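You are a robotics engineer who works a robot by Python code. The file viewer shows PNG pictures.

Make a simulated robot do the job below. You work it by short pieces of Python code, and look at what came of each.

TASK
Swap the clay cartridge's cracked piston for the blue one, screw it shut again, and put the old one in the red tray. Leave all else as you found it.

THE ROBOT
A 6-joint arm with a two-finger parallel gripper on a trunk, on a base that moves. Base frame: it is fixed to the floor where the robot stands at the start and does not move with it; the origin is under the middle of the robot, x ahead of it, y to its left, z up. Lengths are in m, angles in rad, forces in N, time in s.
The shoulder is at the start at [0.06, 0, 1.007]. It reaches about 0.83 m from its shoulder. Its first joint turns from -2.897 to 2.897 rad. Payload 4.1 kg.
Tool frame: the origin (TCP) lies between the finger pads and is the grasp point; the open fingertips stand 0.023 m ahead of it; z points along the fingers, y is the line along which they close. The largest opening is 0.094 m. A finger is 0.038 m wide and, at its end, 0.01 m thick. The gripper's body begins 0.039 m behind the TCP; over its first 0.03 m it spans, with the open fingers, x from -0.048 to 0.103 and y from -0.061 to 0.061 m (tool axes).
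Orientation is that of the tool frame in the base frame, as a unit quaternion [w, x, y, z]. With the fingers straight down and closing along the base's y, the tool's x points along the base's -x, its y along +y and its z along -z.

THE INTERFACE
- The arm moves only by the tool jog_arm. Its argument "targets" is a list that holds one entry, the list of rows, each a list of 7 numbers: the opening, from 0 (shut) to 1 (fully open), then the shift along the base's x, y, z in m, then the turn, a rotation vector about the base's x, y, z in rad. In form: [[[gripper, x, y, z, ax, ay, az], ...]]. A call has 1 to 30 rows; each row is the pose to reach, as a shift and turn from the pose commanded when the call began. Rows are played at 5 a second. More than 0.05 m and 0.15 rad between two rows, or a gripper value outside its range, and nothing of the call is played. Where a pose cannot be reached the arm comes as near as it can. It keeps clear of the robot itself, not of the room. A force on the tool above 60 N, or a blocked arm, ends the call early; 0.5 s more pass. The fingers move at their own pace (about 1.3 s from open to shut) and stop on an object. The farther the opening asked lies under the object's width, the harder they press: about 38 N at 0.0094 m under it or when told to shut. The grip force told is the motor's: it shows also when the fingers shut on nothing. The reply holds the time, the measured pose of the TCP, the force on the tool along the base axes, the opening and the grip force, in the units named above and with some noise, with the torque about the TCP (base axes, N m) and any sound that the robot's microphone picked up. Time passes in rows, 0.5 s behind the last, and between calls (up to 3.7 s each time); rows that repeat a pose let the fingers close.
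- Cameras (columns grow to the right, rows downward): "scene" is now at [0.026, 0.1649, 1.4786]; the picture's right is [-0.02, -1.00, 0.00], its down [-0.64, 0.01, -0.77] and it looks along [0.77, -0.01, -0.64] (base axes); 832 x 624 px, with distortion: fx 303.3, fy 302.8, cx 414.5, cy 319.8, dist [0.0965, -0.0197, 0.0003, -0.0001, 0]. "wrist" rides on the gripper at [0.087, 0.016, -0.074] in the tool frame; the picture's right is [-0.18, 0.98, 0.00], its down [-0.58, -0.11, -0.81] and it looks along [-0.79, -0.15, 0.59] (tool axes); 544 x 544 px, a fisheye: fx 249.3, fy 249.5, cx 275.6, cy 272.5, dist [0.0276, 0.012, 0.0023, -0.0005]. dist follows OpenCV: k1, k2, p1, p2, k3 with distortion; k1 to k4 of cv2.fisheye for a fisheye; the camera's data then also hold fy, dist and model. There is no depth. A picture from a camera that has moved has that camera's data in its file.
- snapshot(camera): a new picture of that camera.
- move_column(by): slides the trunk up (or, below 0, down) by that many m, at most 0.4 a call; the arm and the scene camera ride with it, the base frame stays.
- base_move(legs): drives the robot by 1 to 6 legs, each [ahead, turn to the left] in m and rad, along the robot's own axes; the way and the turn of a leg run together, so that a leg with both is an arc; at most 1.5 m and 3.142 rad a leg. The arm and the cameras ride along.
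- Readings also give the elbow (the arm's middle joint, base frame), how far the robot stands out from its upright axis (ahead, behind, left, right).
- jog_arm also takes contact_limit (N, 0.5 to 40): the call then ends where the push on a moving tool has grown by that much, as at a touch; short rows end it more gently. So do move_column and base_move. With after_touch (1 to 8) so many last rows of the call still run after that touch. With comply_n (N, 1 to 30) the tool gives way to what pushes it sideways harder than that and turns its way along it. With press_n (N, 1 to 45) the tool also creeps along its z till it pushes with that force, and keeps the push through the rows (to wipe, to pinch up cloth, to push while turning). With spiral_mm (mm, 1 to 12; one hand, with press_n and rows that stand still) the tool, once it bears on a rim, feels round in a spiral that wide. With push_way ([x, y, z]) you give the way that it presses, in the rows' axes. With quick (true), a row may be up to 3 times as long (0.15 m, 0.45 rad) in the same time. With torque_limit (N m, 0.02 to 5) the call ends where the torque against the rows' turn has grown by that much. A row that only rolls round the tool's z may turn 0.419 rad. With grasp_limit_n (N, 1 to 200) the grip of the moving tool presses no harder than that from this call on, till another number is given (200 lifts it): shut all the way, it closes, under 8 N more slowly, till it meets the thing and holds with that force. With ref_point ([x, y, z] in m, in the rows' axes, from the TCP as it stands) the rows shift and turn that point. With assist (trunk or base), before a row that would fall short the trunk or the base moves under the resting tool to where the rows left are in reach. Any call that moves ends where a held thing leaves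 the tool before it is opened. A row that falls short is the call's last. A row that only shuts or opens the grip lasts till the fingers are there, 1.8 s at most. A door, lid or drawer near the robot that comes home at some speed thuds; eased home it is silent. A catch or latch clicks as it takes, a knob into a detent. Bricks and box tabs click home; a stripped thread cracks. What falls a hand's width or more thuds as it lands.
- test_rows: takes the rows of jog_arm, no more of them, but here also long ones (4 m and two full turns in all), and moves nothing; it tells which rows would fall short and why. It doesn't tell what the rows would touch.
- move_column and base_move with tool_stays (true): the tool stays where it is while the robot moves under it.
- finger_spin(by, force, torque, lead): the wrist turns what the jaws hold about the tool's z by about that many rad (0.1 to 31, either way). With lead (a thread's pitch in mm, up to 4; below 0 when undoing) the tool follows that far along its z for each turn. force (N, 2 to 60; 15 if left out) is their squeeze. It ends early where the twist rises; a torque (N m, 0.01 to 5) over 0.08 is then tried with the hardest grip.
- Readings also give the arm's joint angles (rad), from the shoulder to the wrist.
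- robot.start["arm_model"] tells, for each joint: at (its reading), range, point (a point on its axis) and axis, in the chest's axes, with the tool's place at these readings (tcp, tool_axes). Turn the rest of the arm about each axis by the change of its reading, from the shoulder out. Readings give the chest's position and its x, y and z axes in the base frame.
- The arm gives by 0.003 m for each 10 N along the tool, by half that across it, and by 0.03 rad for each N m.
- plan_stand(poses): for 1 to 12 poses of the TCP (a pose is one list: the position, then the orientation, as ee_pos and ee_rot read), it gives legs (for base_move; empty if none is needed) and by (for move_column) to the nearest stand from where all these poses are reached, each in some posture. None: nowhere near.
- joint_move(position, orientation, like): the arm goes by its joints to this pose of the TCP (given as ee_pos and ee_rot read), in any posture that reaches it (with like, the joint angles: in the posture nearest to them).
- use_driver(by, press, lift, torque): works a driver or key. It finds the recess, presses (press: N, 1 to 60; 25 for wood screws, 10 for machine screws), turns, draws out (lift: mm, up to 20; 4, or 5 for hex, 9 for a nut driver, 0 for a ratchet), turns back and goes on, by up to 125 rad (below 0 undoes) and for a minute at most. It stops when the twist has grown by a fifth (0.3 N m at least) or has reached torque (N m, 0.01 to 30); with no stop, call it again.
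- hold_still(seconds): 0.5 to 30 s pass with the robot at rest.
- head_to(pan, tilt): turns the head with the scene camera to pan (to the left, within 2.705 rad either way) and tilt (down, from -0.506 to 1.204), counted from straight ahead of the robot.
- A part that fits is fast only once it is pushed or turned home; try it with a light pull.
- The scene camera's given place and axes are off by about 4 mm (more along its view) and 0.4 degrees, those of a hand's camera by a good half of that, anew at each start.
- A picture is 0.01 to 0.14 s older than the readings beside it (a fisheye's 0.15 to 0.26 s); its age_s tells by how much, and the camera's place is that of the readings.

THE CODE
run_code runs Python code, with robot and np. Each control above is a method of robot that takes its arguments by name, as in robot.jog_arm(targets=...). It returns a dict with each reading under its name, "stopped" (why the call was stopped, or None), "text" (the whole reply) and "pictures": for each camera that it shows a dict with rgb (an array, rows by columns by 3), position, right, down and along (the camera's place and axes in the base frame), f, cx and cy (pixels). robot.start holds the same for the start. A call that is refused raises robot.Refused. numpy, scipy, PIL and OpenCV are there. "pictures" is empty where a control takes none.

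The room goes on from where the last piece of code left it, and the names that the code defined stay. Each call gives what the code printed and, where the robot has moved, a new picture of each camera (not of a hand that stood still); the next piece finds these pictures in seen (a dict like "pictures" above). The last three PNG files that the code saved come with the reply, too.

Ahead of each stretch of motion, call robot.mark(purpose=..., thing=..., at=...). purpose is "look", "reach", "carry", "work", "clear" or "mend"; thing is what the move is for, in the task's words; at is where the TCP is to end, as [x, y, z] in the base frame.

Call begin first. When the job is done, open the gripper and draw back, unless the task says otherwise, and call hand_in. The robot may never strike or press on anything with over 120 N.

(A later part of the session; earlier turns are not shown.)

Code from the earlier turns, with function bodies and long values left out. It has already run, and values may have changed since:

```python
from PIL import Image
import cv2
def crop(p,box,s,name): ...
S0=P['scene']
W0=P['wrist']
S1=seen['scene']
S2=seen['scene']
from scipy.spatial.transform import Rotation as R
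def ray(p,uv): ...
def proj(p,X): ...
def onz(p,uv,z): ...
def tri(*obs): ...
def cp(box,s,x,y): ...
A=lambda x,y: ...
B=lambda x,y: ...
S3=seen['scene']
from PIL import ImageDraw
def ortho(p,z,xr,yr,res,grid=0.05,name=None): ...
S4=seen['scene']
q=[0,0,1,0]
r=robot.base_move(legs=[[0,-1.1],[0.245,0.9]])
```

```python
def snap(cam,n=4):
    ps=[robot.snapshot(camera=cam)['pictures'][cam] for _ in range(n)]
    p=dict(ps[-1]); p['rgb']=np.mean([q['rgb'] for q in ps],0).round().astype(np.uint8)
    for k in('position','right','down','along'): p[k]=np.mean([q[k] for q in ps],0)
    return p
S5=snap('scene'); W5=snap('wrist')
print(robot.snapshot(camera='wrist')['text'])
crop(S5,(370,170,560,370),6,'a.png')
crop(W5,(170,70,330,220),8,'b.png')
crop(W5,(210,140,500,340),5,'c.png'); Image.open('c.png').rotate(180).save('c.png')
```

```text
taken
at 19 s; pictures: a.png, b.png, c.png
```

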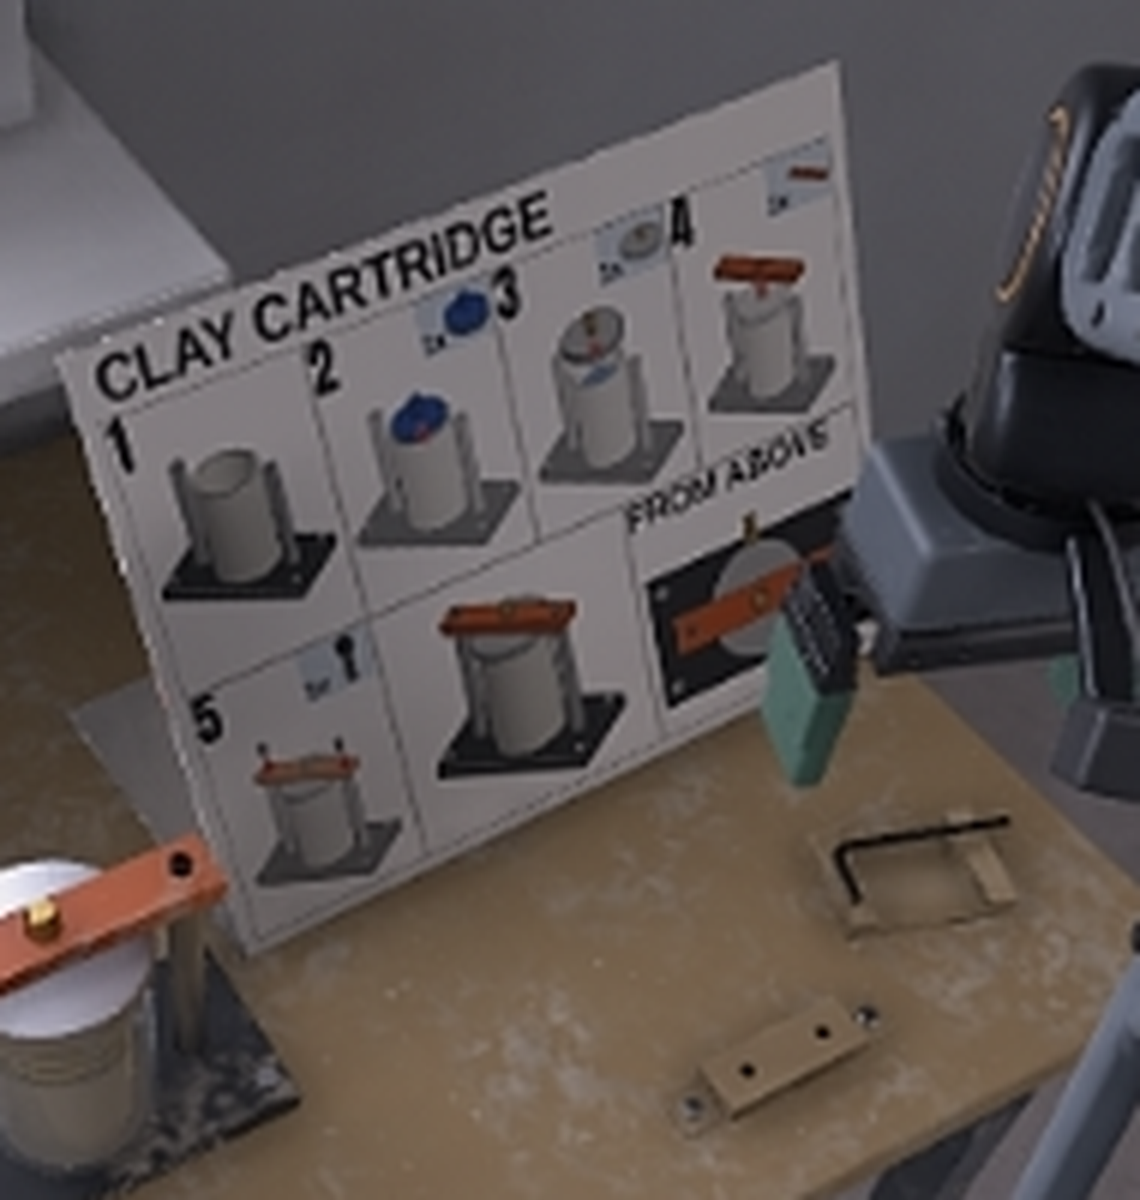

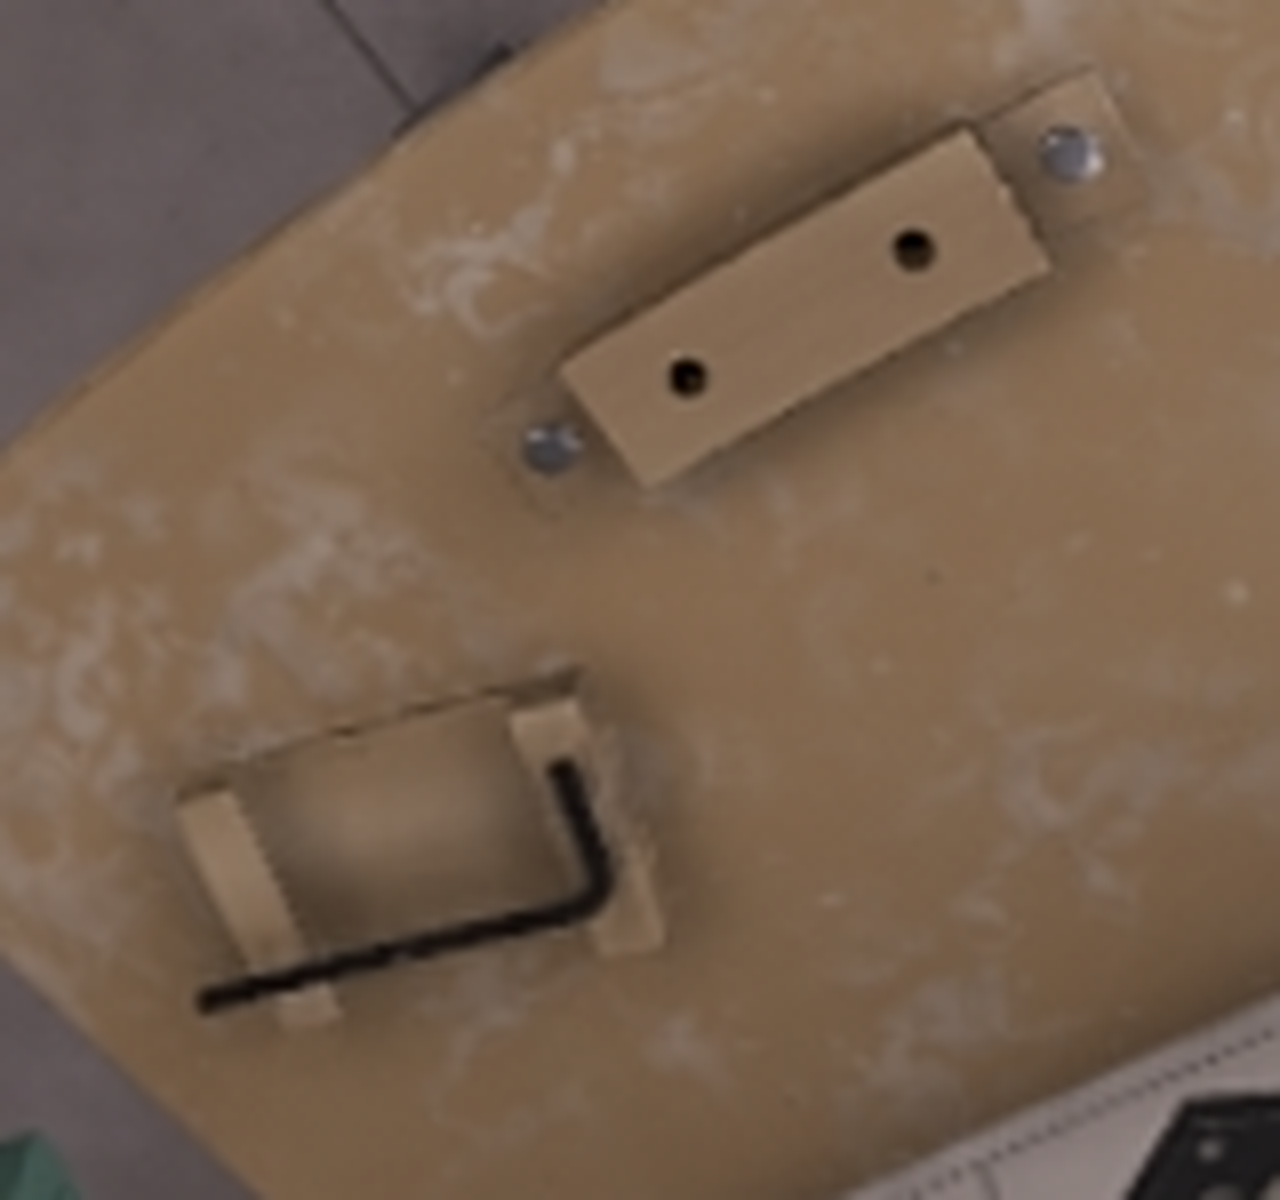

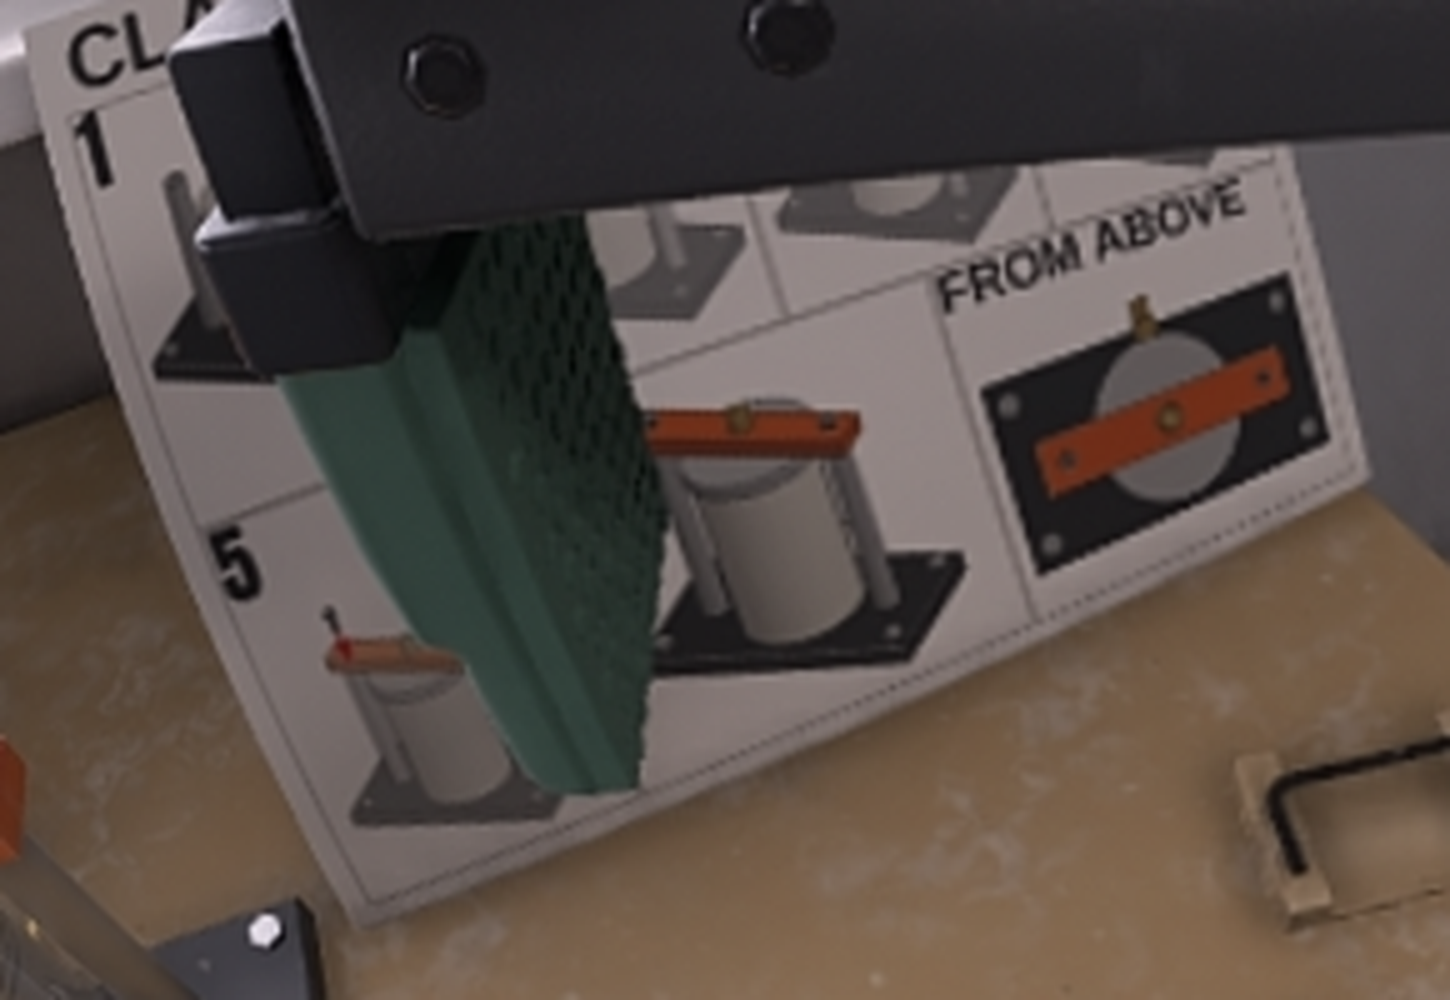

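```python
A5=lambda x,y:cp((370,170),6,x,y); B5=lambda x,y:cp((170,70),8,x,y)
print('hole1',tri((S5,A5(748,1070)),(W5,B5(913,249))))
print('hole2',tri((S5,A5(823,1032)),(W5,B5(687,377))))
print('bs1',tri((S5,A5(693,1107)),(W5,B5(1071,155)),(W0,B(434,215))))
print('bs2',tri((S5,A5(866,1016)),(W5,B5(551,447)),(W0,B(269,281))))
print('long end',tri((S5,A5(1010,820)),(W5,B5(198,1002)),(W0,B(168,422))))
print('short end',tri((S5,A5(859,903)),(W5,B5(557,760))))
print('bend',tri((S5,A5(842,851)),(W5,B5(598,898))))
print('table corner R',tri((W5,(137.5,157)),(W0,B(15,298))))
print('card corner',tri((S0,A(650,627)),(W0,B(845,392)),(S5,A5(248,958)),(W5,(428.5,154.5))))
crop(S5,(285,295,435,395),9,'a.png')
crop(W5,(420,70,544,210),8,'b.png')
ortho(W5,0.722,(0.5,0.72),(-0.62,-0.3),0.00025,grid=0.02,name='c.png')
```

```text
hole1 (array([ 0.5571, -0.3611,  0.7177]), [array([0.82, 0.79]), array([1.67, 1.61])])
hole2 (array([ 0.5631, -0.4041,  0.7183]), [array([0.84, 0.7 ]), array([1.69, 1.36])])
bs1 (array([ 0.5524, -0.3334,  0.7051]), [array([1.08, 1.27]), array([-0.08,  0.9 ]), array([1.45, 1.33])])
bs2 (array([ 0.5666, -0.4353,  0.7066]), [array([1.64, 1.25]), array([0.25, 0.71]), array([1.91, 1.26])])
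long end (array([ 0.6393, -0.5593,  0.7163]), [array([1.45, 1.21]), array([0.24, 0.94]), array([1.53, 0.84])])
short end (array([ 0.6241, -0.4613,  0.7141]), [array([0.66, 0.81]), array([1.27, 1.47])])
bend (array([ 0.655 , -0.469 ,  0.7155]), [array([0.37, 0.76]), array([0.75, 1.37])])
table corner R (array([ 0.5315, -0.6131,  0.6994]), [array([-0.68, -0.12]), array([0.5 , 0.11])])
card corner (array([ 0.7076, -0.1662,  0.7055]), [array([0.55, 0.32]), array([1.25, 0.35]), array([0.11, 0.45]), array([-0.5 ,  0.94])])
at 19 s; pictures: a.png, b.png, c.png
```

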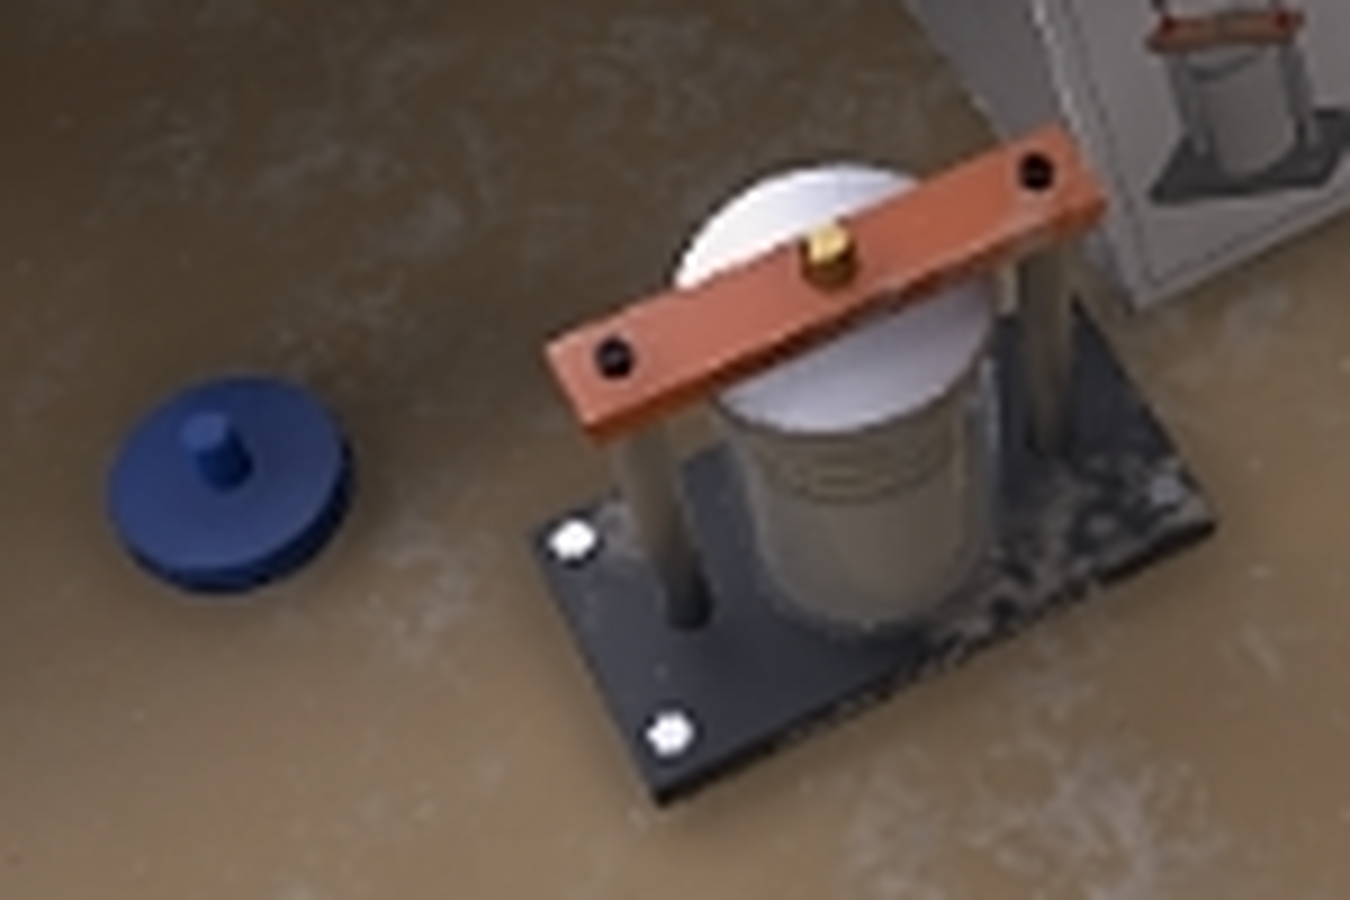

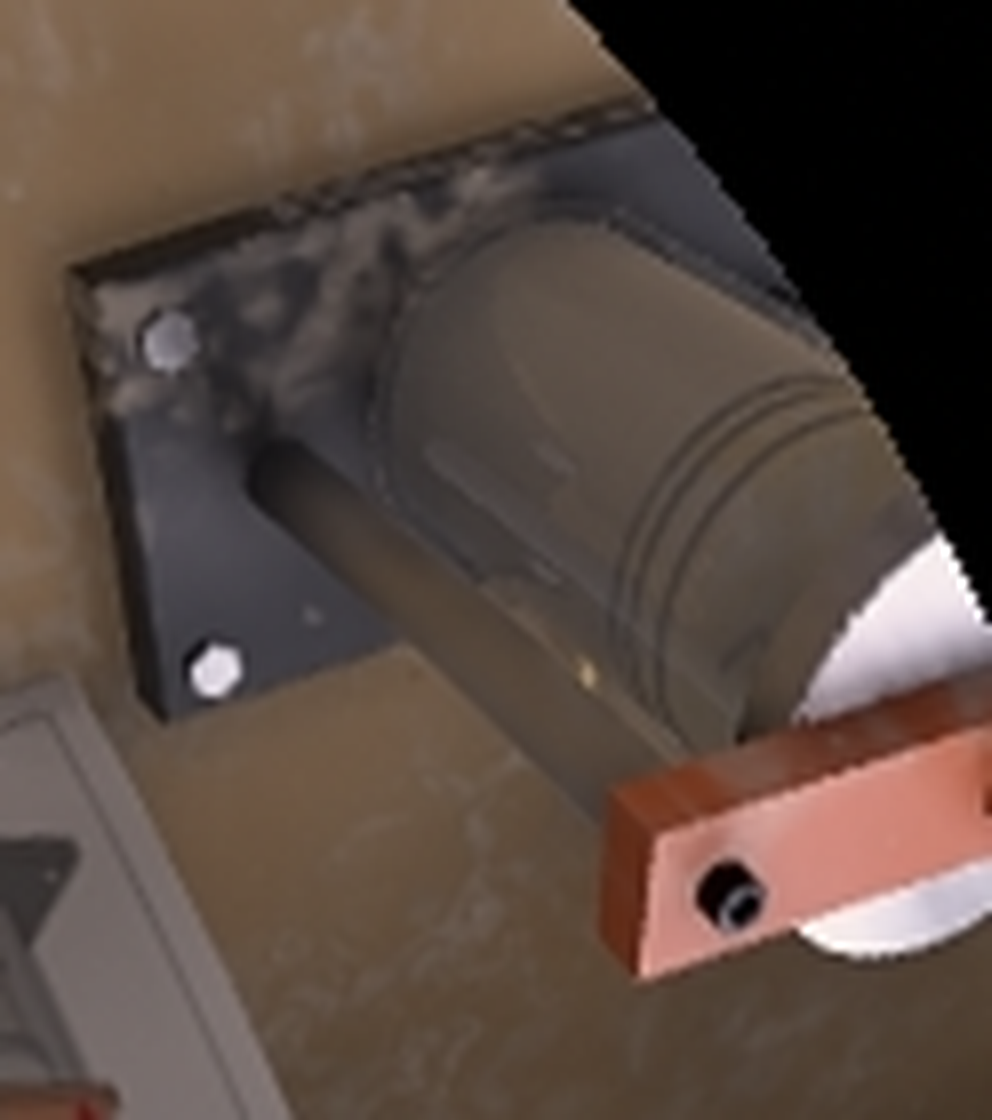

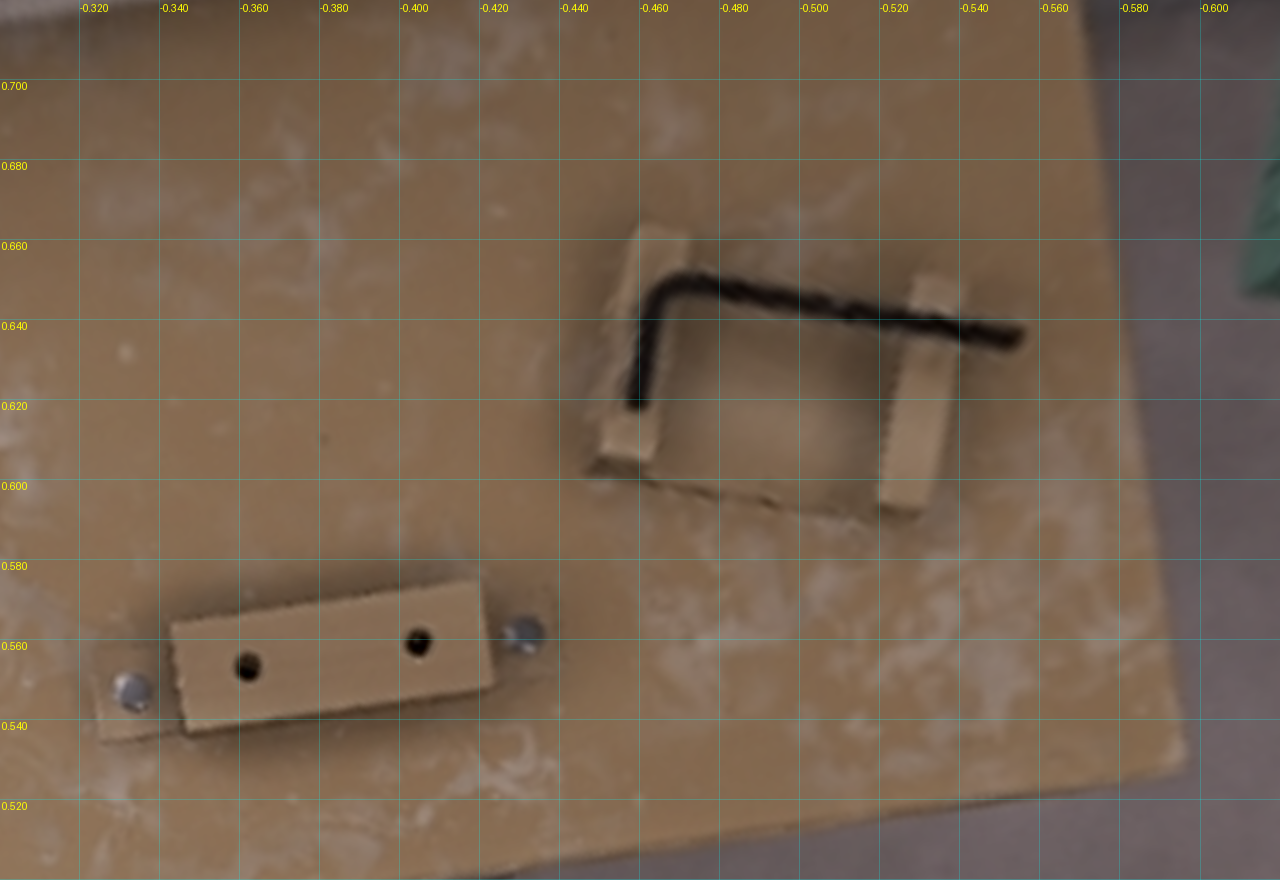

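```python
print({a:b for a,b in W5.items() if a!='rgb'})
print({a:b for a,b in S5.items() if a!='rgb'})
for i in range(3):
    s=robot.snapshot(camera='wrist'); print(s.keys(), s['pictures']['wrist']['position'], s['pictures']['wrist']['along'])
def q2R(q): return R.from_quat([q[1],q[2],q[3],q[0]])
def R2q(Rr): q=Rr.as_quat(); return [q[3],q[0],q[1],q[2]]
for W,rr in((W0,robot.start),(W5,r)):
    Rt=q2R(rr['ee_rot']); print(Rt.inv().apply(W['position']-np.array(rr['ee_pos'])), Rt.inv().apply([W['right'],W['down'],W['along']]))
def orthoarr(p,z,xr,yr,res):
    xs=np.arange(xr[1],xr[0],-res); ys=np.arange(yr[1],yr[0],-res)
    X,Y=np.meshgrid(xs,ys,indexing='ij')
    uv=proj(p,np.c_[X.ravel(),Y.ravel(),np.full(X.size,z)]).reshape(*X.shape,2).astype(np.float32)
    return cv2.remap(p['rgb'],uv[...,0],uv[...,1],cv2.INTER_CUBIC),uv
def tex(im,s1=1.5,s2=12):
    g=np.log(im[...,2].astype(np.float32)+5); return cv2.GaussianBlur(g,(0,0),s1)-cv2.GaussianBlur(g,(0,0),s2)
def matchz(p1,p2,c,z,h=0.03,s=0.015,res=0.0005):
    a,_=orthoarr(p1,z,(c[0]-h-s,c[0]+h+s+1e-9),(c[1]-h-s,c[1]+h+s+1e-9),res); b,_=orthoarr(p2,z,(c[0]-h-s,c[0]+h+s+1e-9),(c[1]-h-s,c[1]+h+s+1e-9),res)
    n=int(round(s/res)); m=cv2.matchTemplate(tex(b),tex(a)[n:-n,n:-n],cv2.TM_CCOEFF_NORMED)
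    i,j=np.unravel_index(m.argmax(),m.shape)
    if min(i,j)==0 or i==m.shape[0]-1 or j==m.shape[1]-1: return None,0
    di=0.5*(m[i-1,j]-m[i+1,j])/(m[i-1,j]-2*m[i,j]+m[i+1,j]); dj=0.5*(m[i,j-1]-m[i,j+1])/(m[i,j-1]-2*m[i,j]+m[i,j+1])
    return -np.array([i+di-n,j+dj-n])*res,m[i,j]
for c in[(0.6,-0.28),(0.56,-0.53),(0.54,-0.2),(0.67,-0.24)]:
    print(c,[matchz(W5,p,c,0.70,h=0.025) for p in (W0,S5)])
```

```text
{'position': array([ 0.4665, -0.337 ,  1.0586]), 'right': array([0.3854, 0.9227, 0.0002]), 'down': array([ 0.5454, -0.228 ,  0.8065]), 'along': array([ 0.7443, -0.3107, -0.5912]), 'f': 249.3, 'cx': 275.6, 'cy': 272.5, 'fy': 249.5, 'dist': array([ 0.0276,  0.012 ,  0.0023, -0.0005]), 'model': 'fisheye', 'age_s': 0.195}
{'position': array([0.2325, 0.0025, 1.4584]), 'right': array([-0.3538, -0.9353,  0.0001]), 'down': array([-0.7598,  0.2874, -0.5832]), 'along': array([ 0.5454, -0.2064, -0.8124]), 'f': 303.3, 'cx': 414.5, 'cy': 319.8, 'fy': 302.8, 'dist': array([ 0.0965, -0.0197,  0.0003, -0.0001,  0.    ]), 'model': 'radial', 'age_s': 0.021}
dict_keys(['stopped', 'text', 'taken', 'pictures']) [ 0.4665 -0.337   1.0586] [ 0.7443 -0.3107 -0.5912]
dict_keys(['stopped', 'text', 'taken', 'pictures']) [ 0.4665 -0.337   1.0586] [ 0.7443 -0.3107 -0.5912]
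dict_keys(['stopped', 'text', 'taken', 'pictures']) [ 0.4665 -0.337   1.0586] [ 0.7443 -0.3107 -0.5912]
[ 0.0875  0.0158 -0.0727] [[-0.1869  0.9823 -0.0027]
 [-0.5799 -0.1125 -0.807 ]
 [-0.793  -0.1494  0.5906]]
[ 0.0867  0.0164 -0.0728] [[-0.1822  0.9832 -0.0002]
 [-0.5812 -0.1079 -0.8065]
 [-0.7931 -0.1468  0.5912]]
(0.6, -0.28) [(array([-0.0012, -0.003 ]), np.float32(0.9739232)), (array([0.0062, 0.0006]), np.float32(0.97226936))]
(0.56, -0.53) [(array([-0.0021, -0.0021]), np.float32(0.9560817)), (array([0.007 , 0.0012]), np.float32(0.9111588))]
(0.54, -0.2) [(array([-0.0008, -0.0032]), np.float32(0.80144143)), (array([0.0057, 0.0002]), np.float32(0.74685496))]
(0.67, -0.24) [(array([-0.001 , -0.0032]), np.float32(0.89286584)), (array([0.0062, 0.0006]), np.float32(0.9157824))]
at 19 s; pictures: none, as the robot has not moved
```

```python
from scipy.optimize import least_squares
AM=robot.start['arm_model']; IDX=[0,1,3,4,5,6]
def fk(q,rd,pts=False):
    Rm=np.eye(3); t=np.zeros(3); out=[]
    for i in IDX:
        a=np.array(AM['axis'][i]); a/=np.linalg.norm(a); p=np.array(AM['point'][i])
        out.append(Rm@p+t)
        Ri=R.from_rotvec(a*(q[i]-AM['at'][i])).as_matrix()
        t=t+Rm@(p-Ri@p); Rm=Rm@Ri
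    C=np.array(rd['chest axes']).T; c=np.array(rd['chest position'])
    pos=C@(Rm@np.array(AM['tcp'])+t)+c; Ro=R.from_matrix(C@Rm@np.array(AM['tool_axes']).T)
    if pts: return pos,Ro,[C@o+c for o in out]
    return pos,Ro
def ik(pos,Ro,rd,q0=None):
    q0=np.array(rd['joint angles'] if q0 is None else q0,float)
    def f(x):
        q=q0.copy(); q[IDX]=x; p,Rr=fk(q,rd)
        return np.r_[p-pos,0.3*(Rr*Ro.inv()).as_rotvec()]
    s=least_squares(f,q0[IDX]); q=q0.copy(); q[IDX]=s.x
    return q,np.linalg.norm(s.fun)
last=r
print(fk(r['joint angles'],r)[0],r['ee_pos'])
def frame(x,z):
    z=np.array(z,float); z/=np.linalg.norm(z); x=np.array(x,float); x-=z*(x@z); x/=np.linalg.norm(x)
    return R.from_matrix(np.c_[x,np.cross(z,x),z])
DN=np.array([0,0,-1.]); UP=-DN
ku=np.array([0.170,0.985,0]); ks=np.array([-0.985,0.170,0]); TL=np.radians(30)
Rk=frame(ku,np.cos(TL)*DN+np.sin(TL)*ks)
kg=np.array([0.648,-0.50,0.718])
qk,e=ik(kg-Rk.apply([0,0,0.018]),Rk,r); print(qk,e,fk(qk,r,True)[2][4])
def Rwork(az,tl=TL):
    n=np.array([np.cos(az),np.sin(az),0]); return frame(np.cross(n,DN),np.cos(tl)*n+np.sin(tl)*DN)
tipT=np.array([0.035,-0.0325*0.866,0.018+0.0325*0.5])
for nm,sc in(('R',[0.672,-0.125,0.852]),('L',[0.654,0.002,0.852])):
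    q=qk
    for az in range(130,-11,-20):
        Rw=Rwork(np.radians(az)); q,e=ik(np.array(sc)-Rw.apply(tipT),Rw,r,q); print(nm,az,q.round(2),round(e,4),fk(q,r,True)[2][4].round(3))
```

```text
[ 0.548  -0.3722  0.9864] [0.5478, -0.3713, 0.9858]
[ 0.4114  1.343   0.      0.8118 -0.2207  1.4682  1.1966] 2.906813610306438e-13 [ 0.744  -0.5166  0.8869]
R 130 [-0.08  0.96  0.    1.26  0.64  1.78 -0.99] 0.0 [ 0.807 -0.232  0.982]
R 110 [ 0.    0.85  0.    1.47  0.82  1.57 -0.91] 0.0 [ 0.763 -0.272  0.982]
R 90 [ 0.07  0.73  0.    1.71  1.02  1.34 -0.88] 0.0 [ 0.707 -0.294  0.982]
R 70 [ 0.12  0.61  0.    1.95  1.28  1.13 -0.91] 0.0 [ 0.647 -0.296  0.982]
R 50 [ 0.12  0.49  0.    2.18  1.64  0.94 -1.02] 0.0 [ 0.59  -0.277  0.982]
R 30 [ 0.05  0.39  0.    2.38  2.13  0.81 -1.21] 0.0 [ 0.543 -0.24   0.982]
R 10 [-0.1   0.32  0.    2.52  2.78  0.76 -1.45] 0.0 [ 0.512 -0.189  0.982]
R -10 [-0.33  0.3   0.    2.56  3.5   0.78 -1.69] 0.0 [ 0.5   -0.13   0.982]
L 130 [-0.31  0.9   0.    1.38  0.8   1.62 -0.89] 0.0 [ 0.789 -0.105  0.982]
L 110 [-0.24  0.77  0.    1.62  0.99  1.39 -0.86] 0.0 [ 0.745 -0.145  0.982]
L 90 [-0.19  0.65  0.    1.87  1.23  1.16 -0.88] 0.0 [ 0.689 -0.167  0.982]
L 70 [-0.19  0.53  0.    2.11  1.57  0.96 -0.98] 0.0 [ 0.629 -0.169  0.982]
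L 50 [-0.24  0.42  0.    2.32  2.05  0.81 -1.15] 0.0 [ 0.572 -0.15   0.982]
L 30 [-0.38  0.35  0.    2.46  2.68  0.74 -1.4 ] 0.0 [ 0.525 -0.113  0.982]
L 10 [-0.59  0.32  0.    2.52  3.4   0.75 -1.66] 0.0 [ 0.494 -0.062  0.982]
L -10 [-0.8   0.34  0.    2.47  4.09  0.83 -1.88] 0.0 [ 0.482 -0.003  0.982]
at 19 s; pictures: none, as the robot has not moved
```

```python
from scipy.spatial.transform import Slerp
cmd={'p':np.array([0.548,-0.3718,0.9863]),'R':R.from_rotvec([0,0,-0.2105])*q2R([0,0,1,0]),'g':1.0}
LOG=[]
def brief(r):
    keep=[l for l in r['text'].split('\n') if not l.startswith(('elbow','trunk','robot x','stands','chest axes','head pan'))]
    print(' | '.join(keep))
def send(poses,quiet=False,**kw):
    global last
    rows=[[float(np.clip(g,0,1))]+list(map(float,p-cmd['p']))+list(map(float,(Ro*cmd['R'].inv()).as_rotvec())) for p,Ro,g in poses]
    r=robot.jog_arm(targets=[rows],**kw); last=r
    free=r['stopped'] is None and not any(k in kw for k in('press_n','comply_n'))
    if free: cmd.update(p=np.array(poses[-1][0]),R=poses[-1][1],g=poses[-1][2])
    else:
        turned=(poses[-1][1]*cmd['R'].inv()).magnitude()>1e-3 or 'comply_n' in kw
        cmd.update(p=np.array(r['ee_pos']),R=q2R(r['ee_rot']) if turned else cmd['R'],g=poses[-1][2])
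    LOG.append((dict(cmd),r))
    if not quiet: brief(r); print('stopped:',r['stopped'],' meas-cmd',np.array(r['ee_pos'])-cmd['p'],(q2R(r['ee_rot'])*cmd['R'].inv()).as_rotvec())
    return r
def plan(wps,v=0.04,w=0.13,blend=0.03,ease=True):
    # wps: (pos,rot or None,grip or None); dense path with rounded corners, then rows
    Ps=[cmd['p']];Rs=[cmd['R']];Gs=[cmd['g']]
    for p,Ro,g in wps:
        Ps.append(np.array(Ps[-1] if p is None else p,float));Rs.append(Rs[-1] if Ro is None else Ro);Gs.append(Gs[-1] if g is None else g)
    n=len(wps); ts=np.linspace(0,n,200*n+1); Ps=np.array(Ps)
    PP=np.c_[tuple(np.interp(ts,range(n+1),Ps[:,k]) for k in range(3))]
    for i in range(1,n):
        la=np.linalg.norm(Ps[i]-Ps[i-1]); lb=np.linalg.norm(Ps[i+1]-Ps[i])
        if min(la,lb)<1e-6 or not blend: continue
        b=min(blend,la*.45,lb*.45); t0=i-b/la; t1=i+b/lb; m=(ts>t0)&(ts<t1)
        s=np.interp(ts[m],[t0,i,t1],[0,.5,1])[:,None]
        PP[m]=(1-s)**2*(Ps[i]+(Ps[i-1]-Ps[i])*b/la)+2*s*(1-s)*Ps[i]+s**2*(Ps[i]+(Ps[i+1]-Ps[i])*b/lb)
    sl=Slerp(range(n+1),R.concatenate(Rs)); RR=sl(ts)
    c=np.r_[0,np.cumsum(np.maximum(np.linalg.norm(np.diff(PP,axis=0),axis=1)/v,(RR[1:]*RR[:-1].inv()).magnitude()/w)+1e-9)]
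    L=c[-1]; N=1
    while True:
        wt=np.ones(N)
        if ease: wt=np.minimum(1,np.minimum(0.4*(np.arange(N)+1),0.3*(N-np.arange(N))))
        if wt.sum()>=L: break
        N+=1
    tt=np.interp(np.cumsum(wt)/wt.sum()*L,c,ts); tt[-1]=n
    return [(np.array([np.interp(t,ts,PP[:,k]) for k in range(3)]),sl([t])[0],float(np.interp(t,range(n+1),Gs))) for t in tt]
def go(wps,v=0.04,w=0.13,blend=0.03,ease=True,tail=(),**kw):
    ps=plan(wps,v,w,blend,ease)
    for g in tail: ps.append((ps[-1][0],ps[-1][1],g))
    while ps:
        r=send(ps[:30],quiet=len(ps)>30,**kw); ps=ps[30:]
        if r['stopped']:
            if ps: brief(r)
            break
    return r
def check(wps,**kw):
    q=last['joint angles']
    for p,Ro,g in plan(wps,**kw):
        q,e=ik(p,Ro,last,q); print(p.round(3),q[IDX].round(2),round(e,4))
G=lambda w:w/0.094
VIEWS={}
def look(name,n=4):
    p=snap('wrist',n); p['cmd']=dict(cmd); p['rd']=last; VIEWS[name]=p; return p
W0['rd']=robot.start; W5['rd']=r; W5['cmd']=dict(cmd); VIEWS['W5']=W5
pre=kg-Rk.apply([0,0,0.018+0.05])
robot.mark(purpose="reach",thing="hex key",at=list(map(float,kg-Rk.apply([0,0,0.018]))))
r=go([(pre,Rk,G(0.03))])
W6=look('W6'); S6=snap('scene')
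```

```text
time_s: 22.4 | ee_pos: [0.6809, -0.5059, 0.775] | ee_rot: [-0.198, 0.739, 0.622, -0.168] | ft_force: [0.1, 0.6, 0.0] | torque: [-0.02, -0.03, 0.0] | finger_gap: 0.03 | gripper_force: 0.0 | joint angles: [0.396, 1.37, 0.0, 0.621, -0.215, 1.63, 1.176] | joints allow a turn about the tool's z of: [1.745, -4.189] | chest position: [0.1865, -0.1468, 1.0074]
stopped: None  meas-cmd [-0.0006 -0.0001 -0.0019] [-0.0017  0.0021 -0.0001]
at 22 s; pictures: scene, wrist
```

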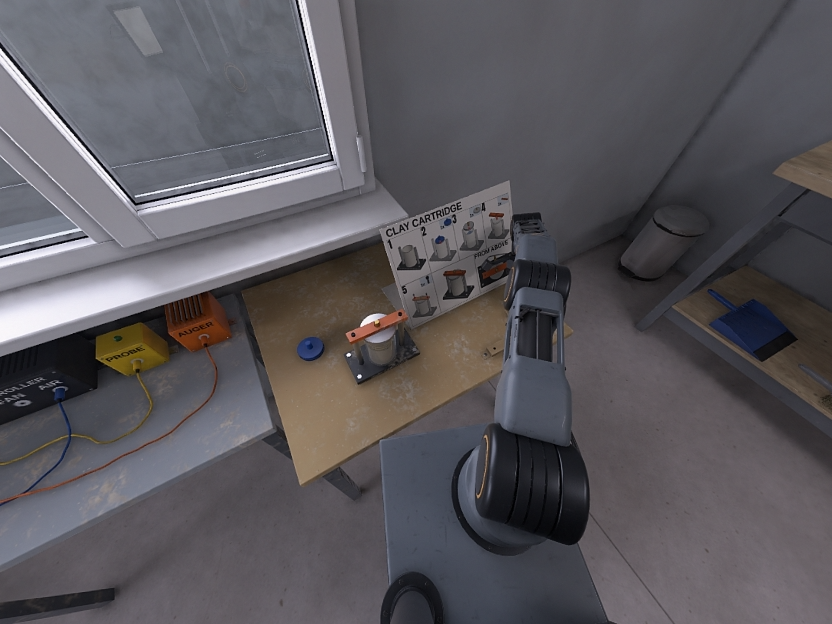

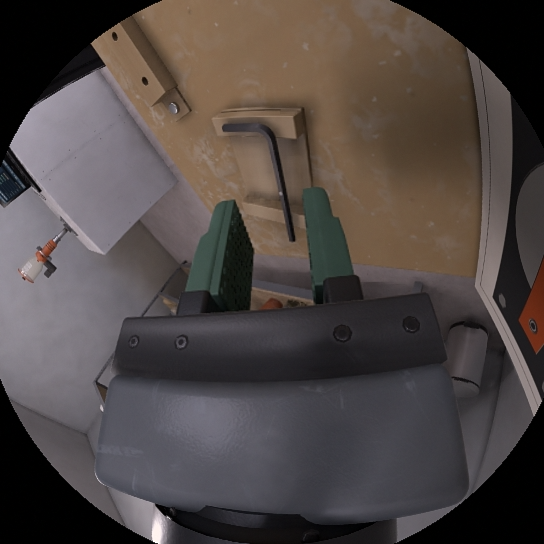

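```python
def cropg(p,box,s,name,gam=0.6,pts=None,grid=0):
    a=(255*(p['rgb']/255.)**gam).astype(np.uint8)
    im=Image.fromarray(a).crop(box); im=im.resize((int(im.width*s),int(im.height*s)),Image.BICUBIC)
    d=ImageDraw.Draw(im,'RGBA')
    if pts is not None:
        for u,v in np.reshape(pts,(-1,2)):
            x=(u+0.5-box[0])*s-0.5;y=(v+0.5-box[1])*s-0.5; d.ellipse([x-1.5,y-1.5,x+1.5,y+1.5],fill=(255,0,0))
    im.save(name)
cropg(W6,(200,95,350,255),8,'a.png')
cropg(W6,(90,15,210,135),8,'b.png')
def camT(W):
    c=W['cmd']; return c['R'].inv().apply(W['position']-c['p']), c['R'].inv().apply([W['right'],W['down'],W['along']])
print(camT(W5),camT(W6)); print(seen['wrist']['position'],W6['position'],r['pictures'].keys())
print(fk(r['joint angles'],r)[0])
```

```text
(array([ 0.087 ,  0.017 , -0.0723]), array([[-0.1841,  0.9829, -0.0002],
       [-0.581 , -0.109 , -0.8065],
       [-0.7928, -0.1483,  0.5912]])) (array([ 0.088 ,  0.016 , -0.0712]), array([[-0.1849,  0.9827,  0.0016],
       [-0.5794, -0.1076, -0.8079],
       [-0.7938, -0.1503,  0.5893]]))
[ 0.7452 -0.4275  0.8305] [ 0.7452 -0.4275  0.8305] dict_keys([])
[ 0.6802 -0.5069  0.7766]
at 22 s; pictures: a.png, b.png
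```

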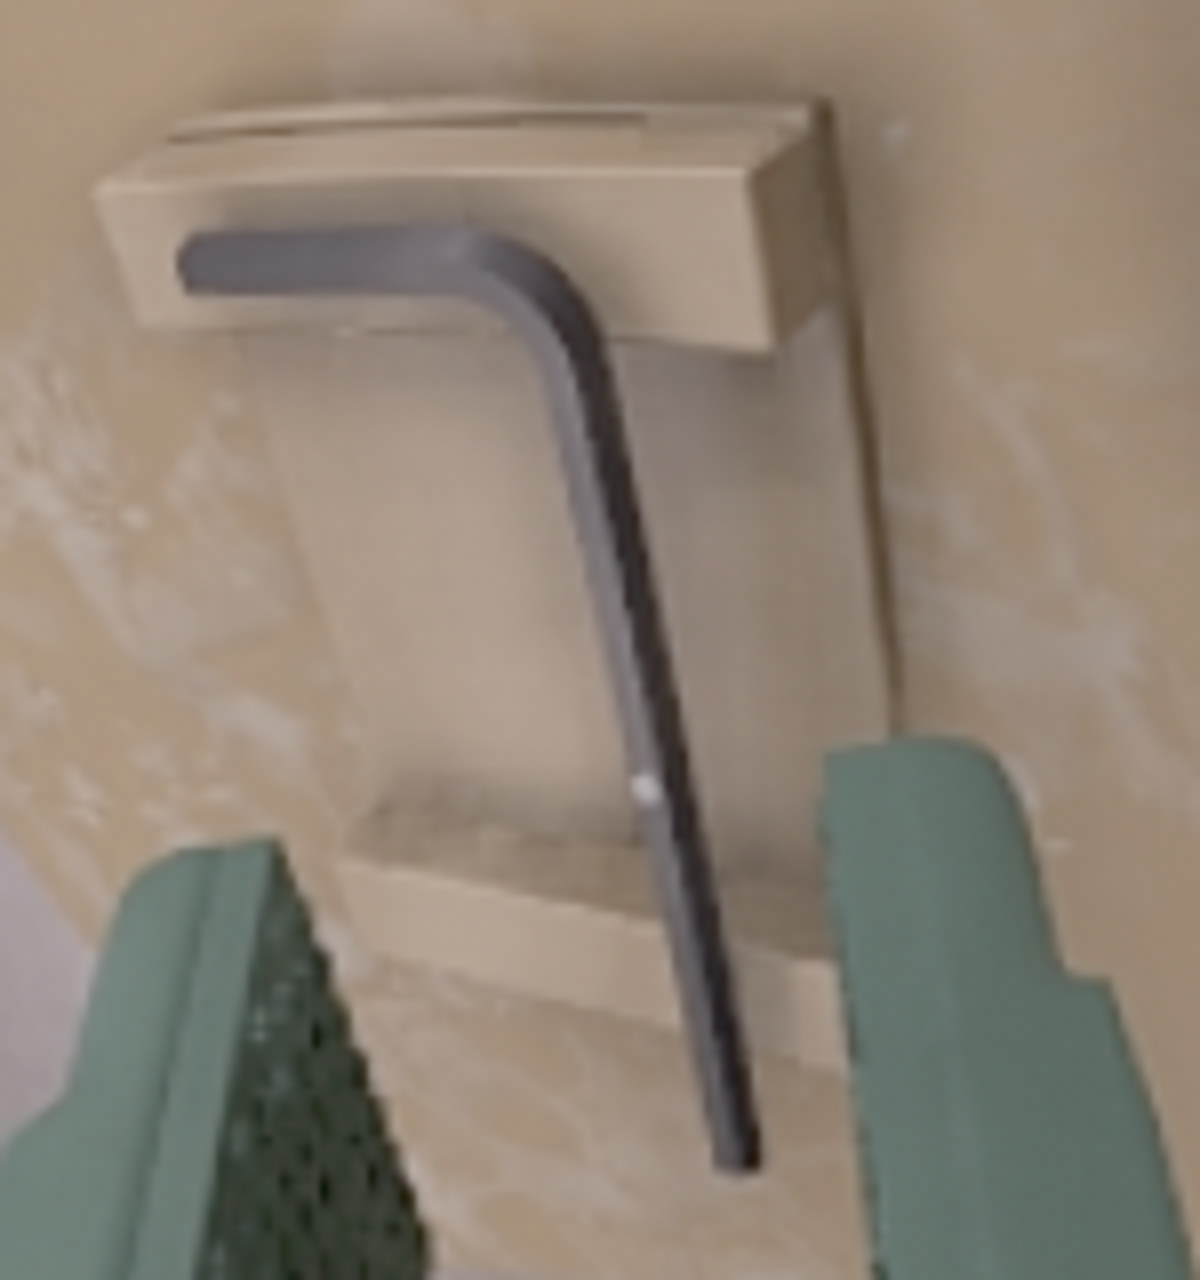

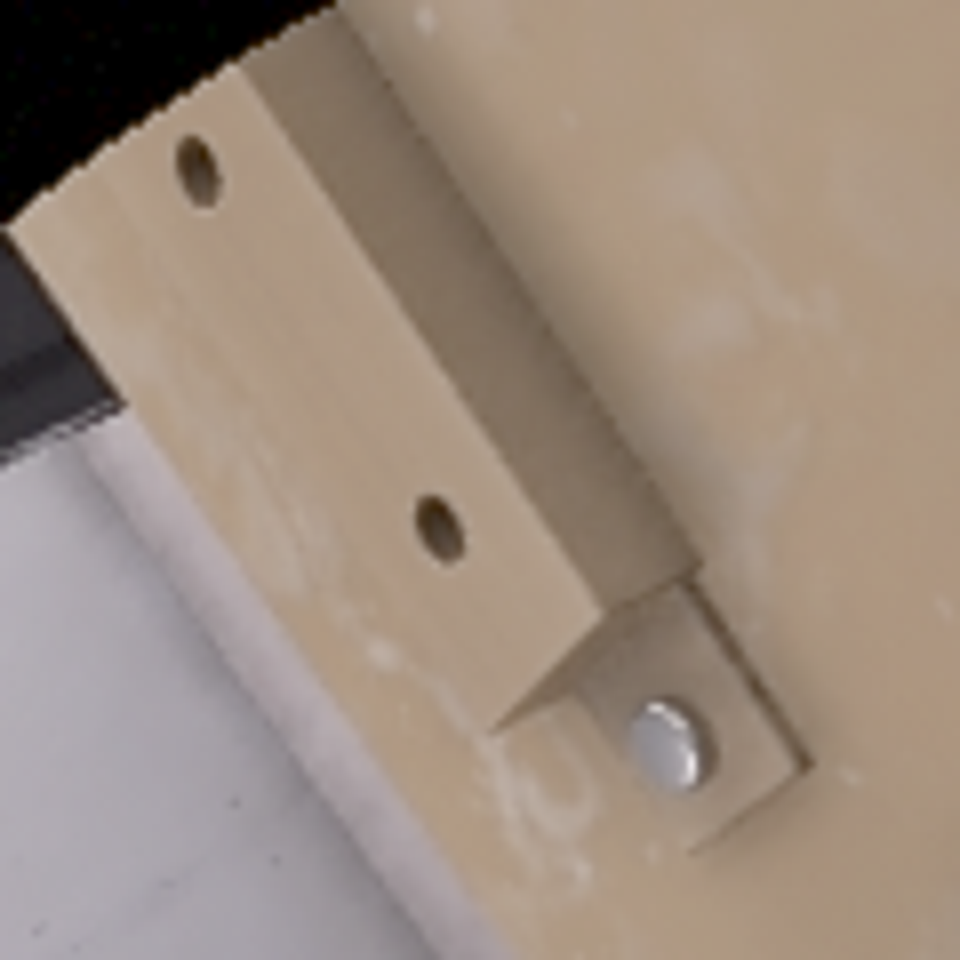

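```python
cropg(W5,(140,160,420,330),5,'a.png')
M0p=np.array([0.087,0.016,-0.0728]); M0R=R.from_matrix(np.array([[-0.1841,0.9829,-0.0002],[-0.581,-0.109,-0.8065],[-0.7928,-0.1483,0.5912]]).T)
def camR(p): return R.from_matrix(np.array([p['right'],p['down'],p['along']]).T)
def mkcam(p,pos,Rc):
    q=dict(p); m=Rc.as_matrix(); q.update(position=np.array(pos),right=m[:,0],down=m[:,1],along=m[:,2]); return q
TC=mkcam(W5,M0p,M0R)
C6=lambda x,y:cp((200,95),8,x,y); D6=lambda x,y:cp((90,15),8,x,y)
print(proj(TC,[[0.019,-0.015,0.023],[0.019,0.015,0.023]]),C6(277,838),C6(826,752))
pts=proj(TC,[[x,y,0.023] for x in(0.019,-0.019) for y in(-0.047,0.047)]);print(pts)
cropg(W5,(140,160,420,330),5,'a.png',pts=pts)
cropg(W6,(190,170,370,330),7,'b.png',pts=proj(TC,[[x,y,0.023] for x in(0.019,-0.019) for y in(-0.015,0.015)]))
```

```text
[[237.9472 200.4316]
 [300.5959 190.697 ]] (234.1875, 199.3125) (302.8125, 188.5625)
[[179.3412 212.2976]
 [368.4692 183.5174]
 [206.7972 258.2054]
 [363.1747 239.0722]]
at 22 s; pictures: a.png, b.png
```

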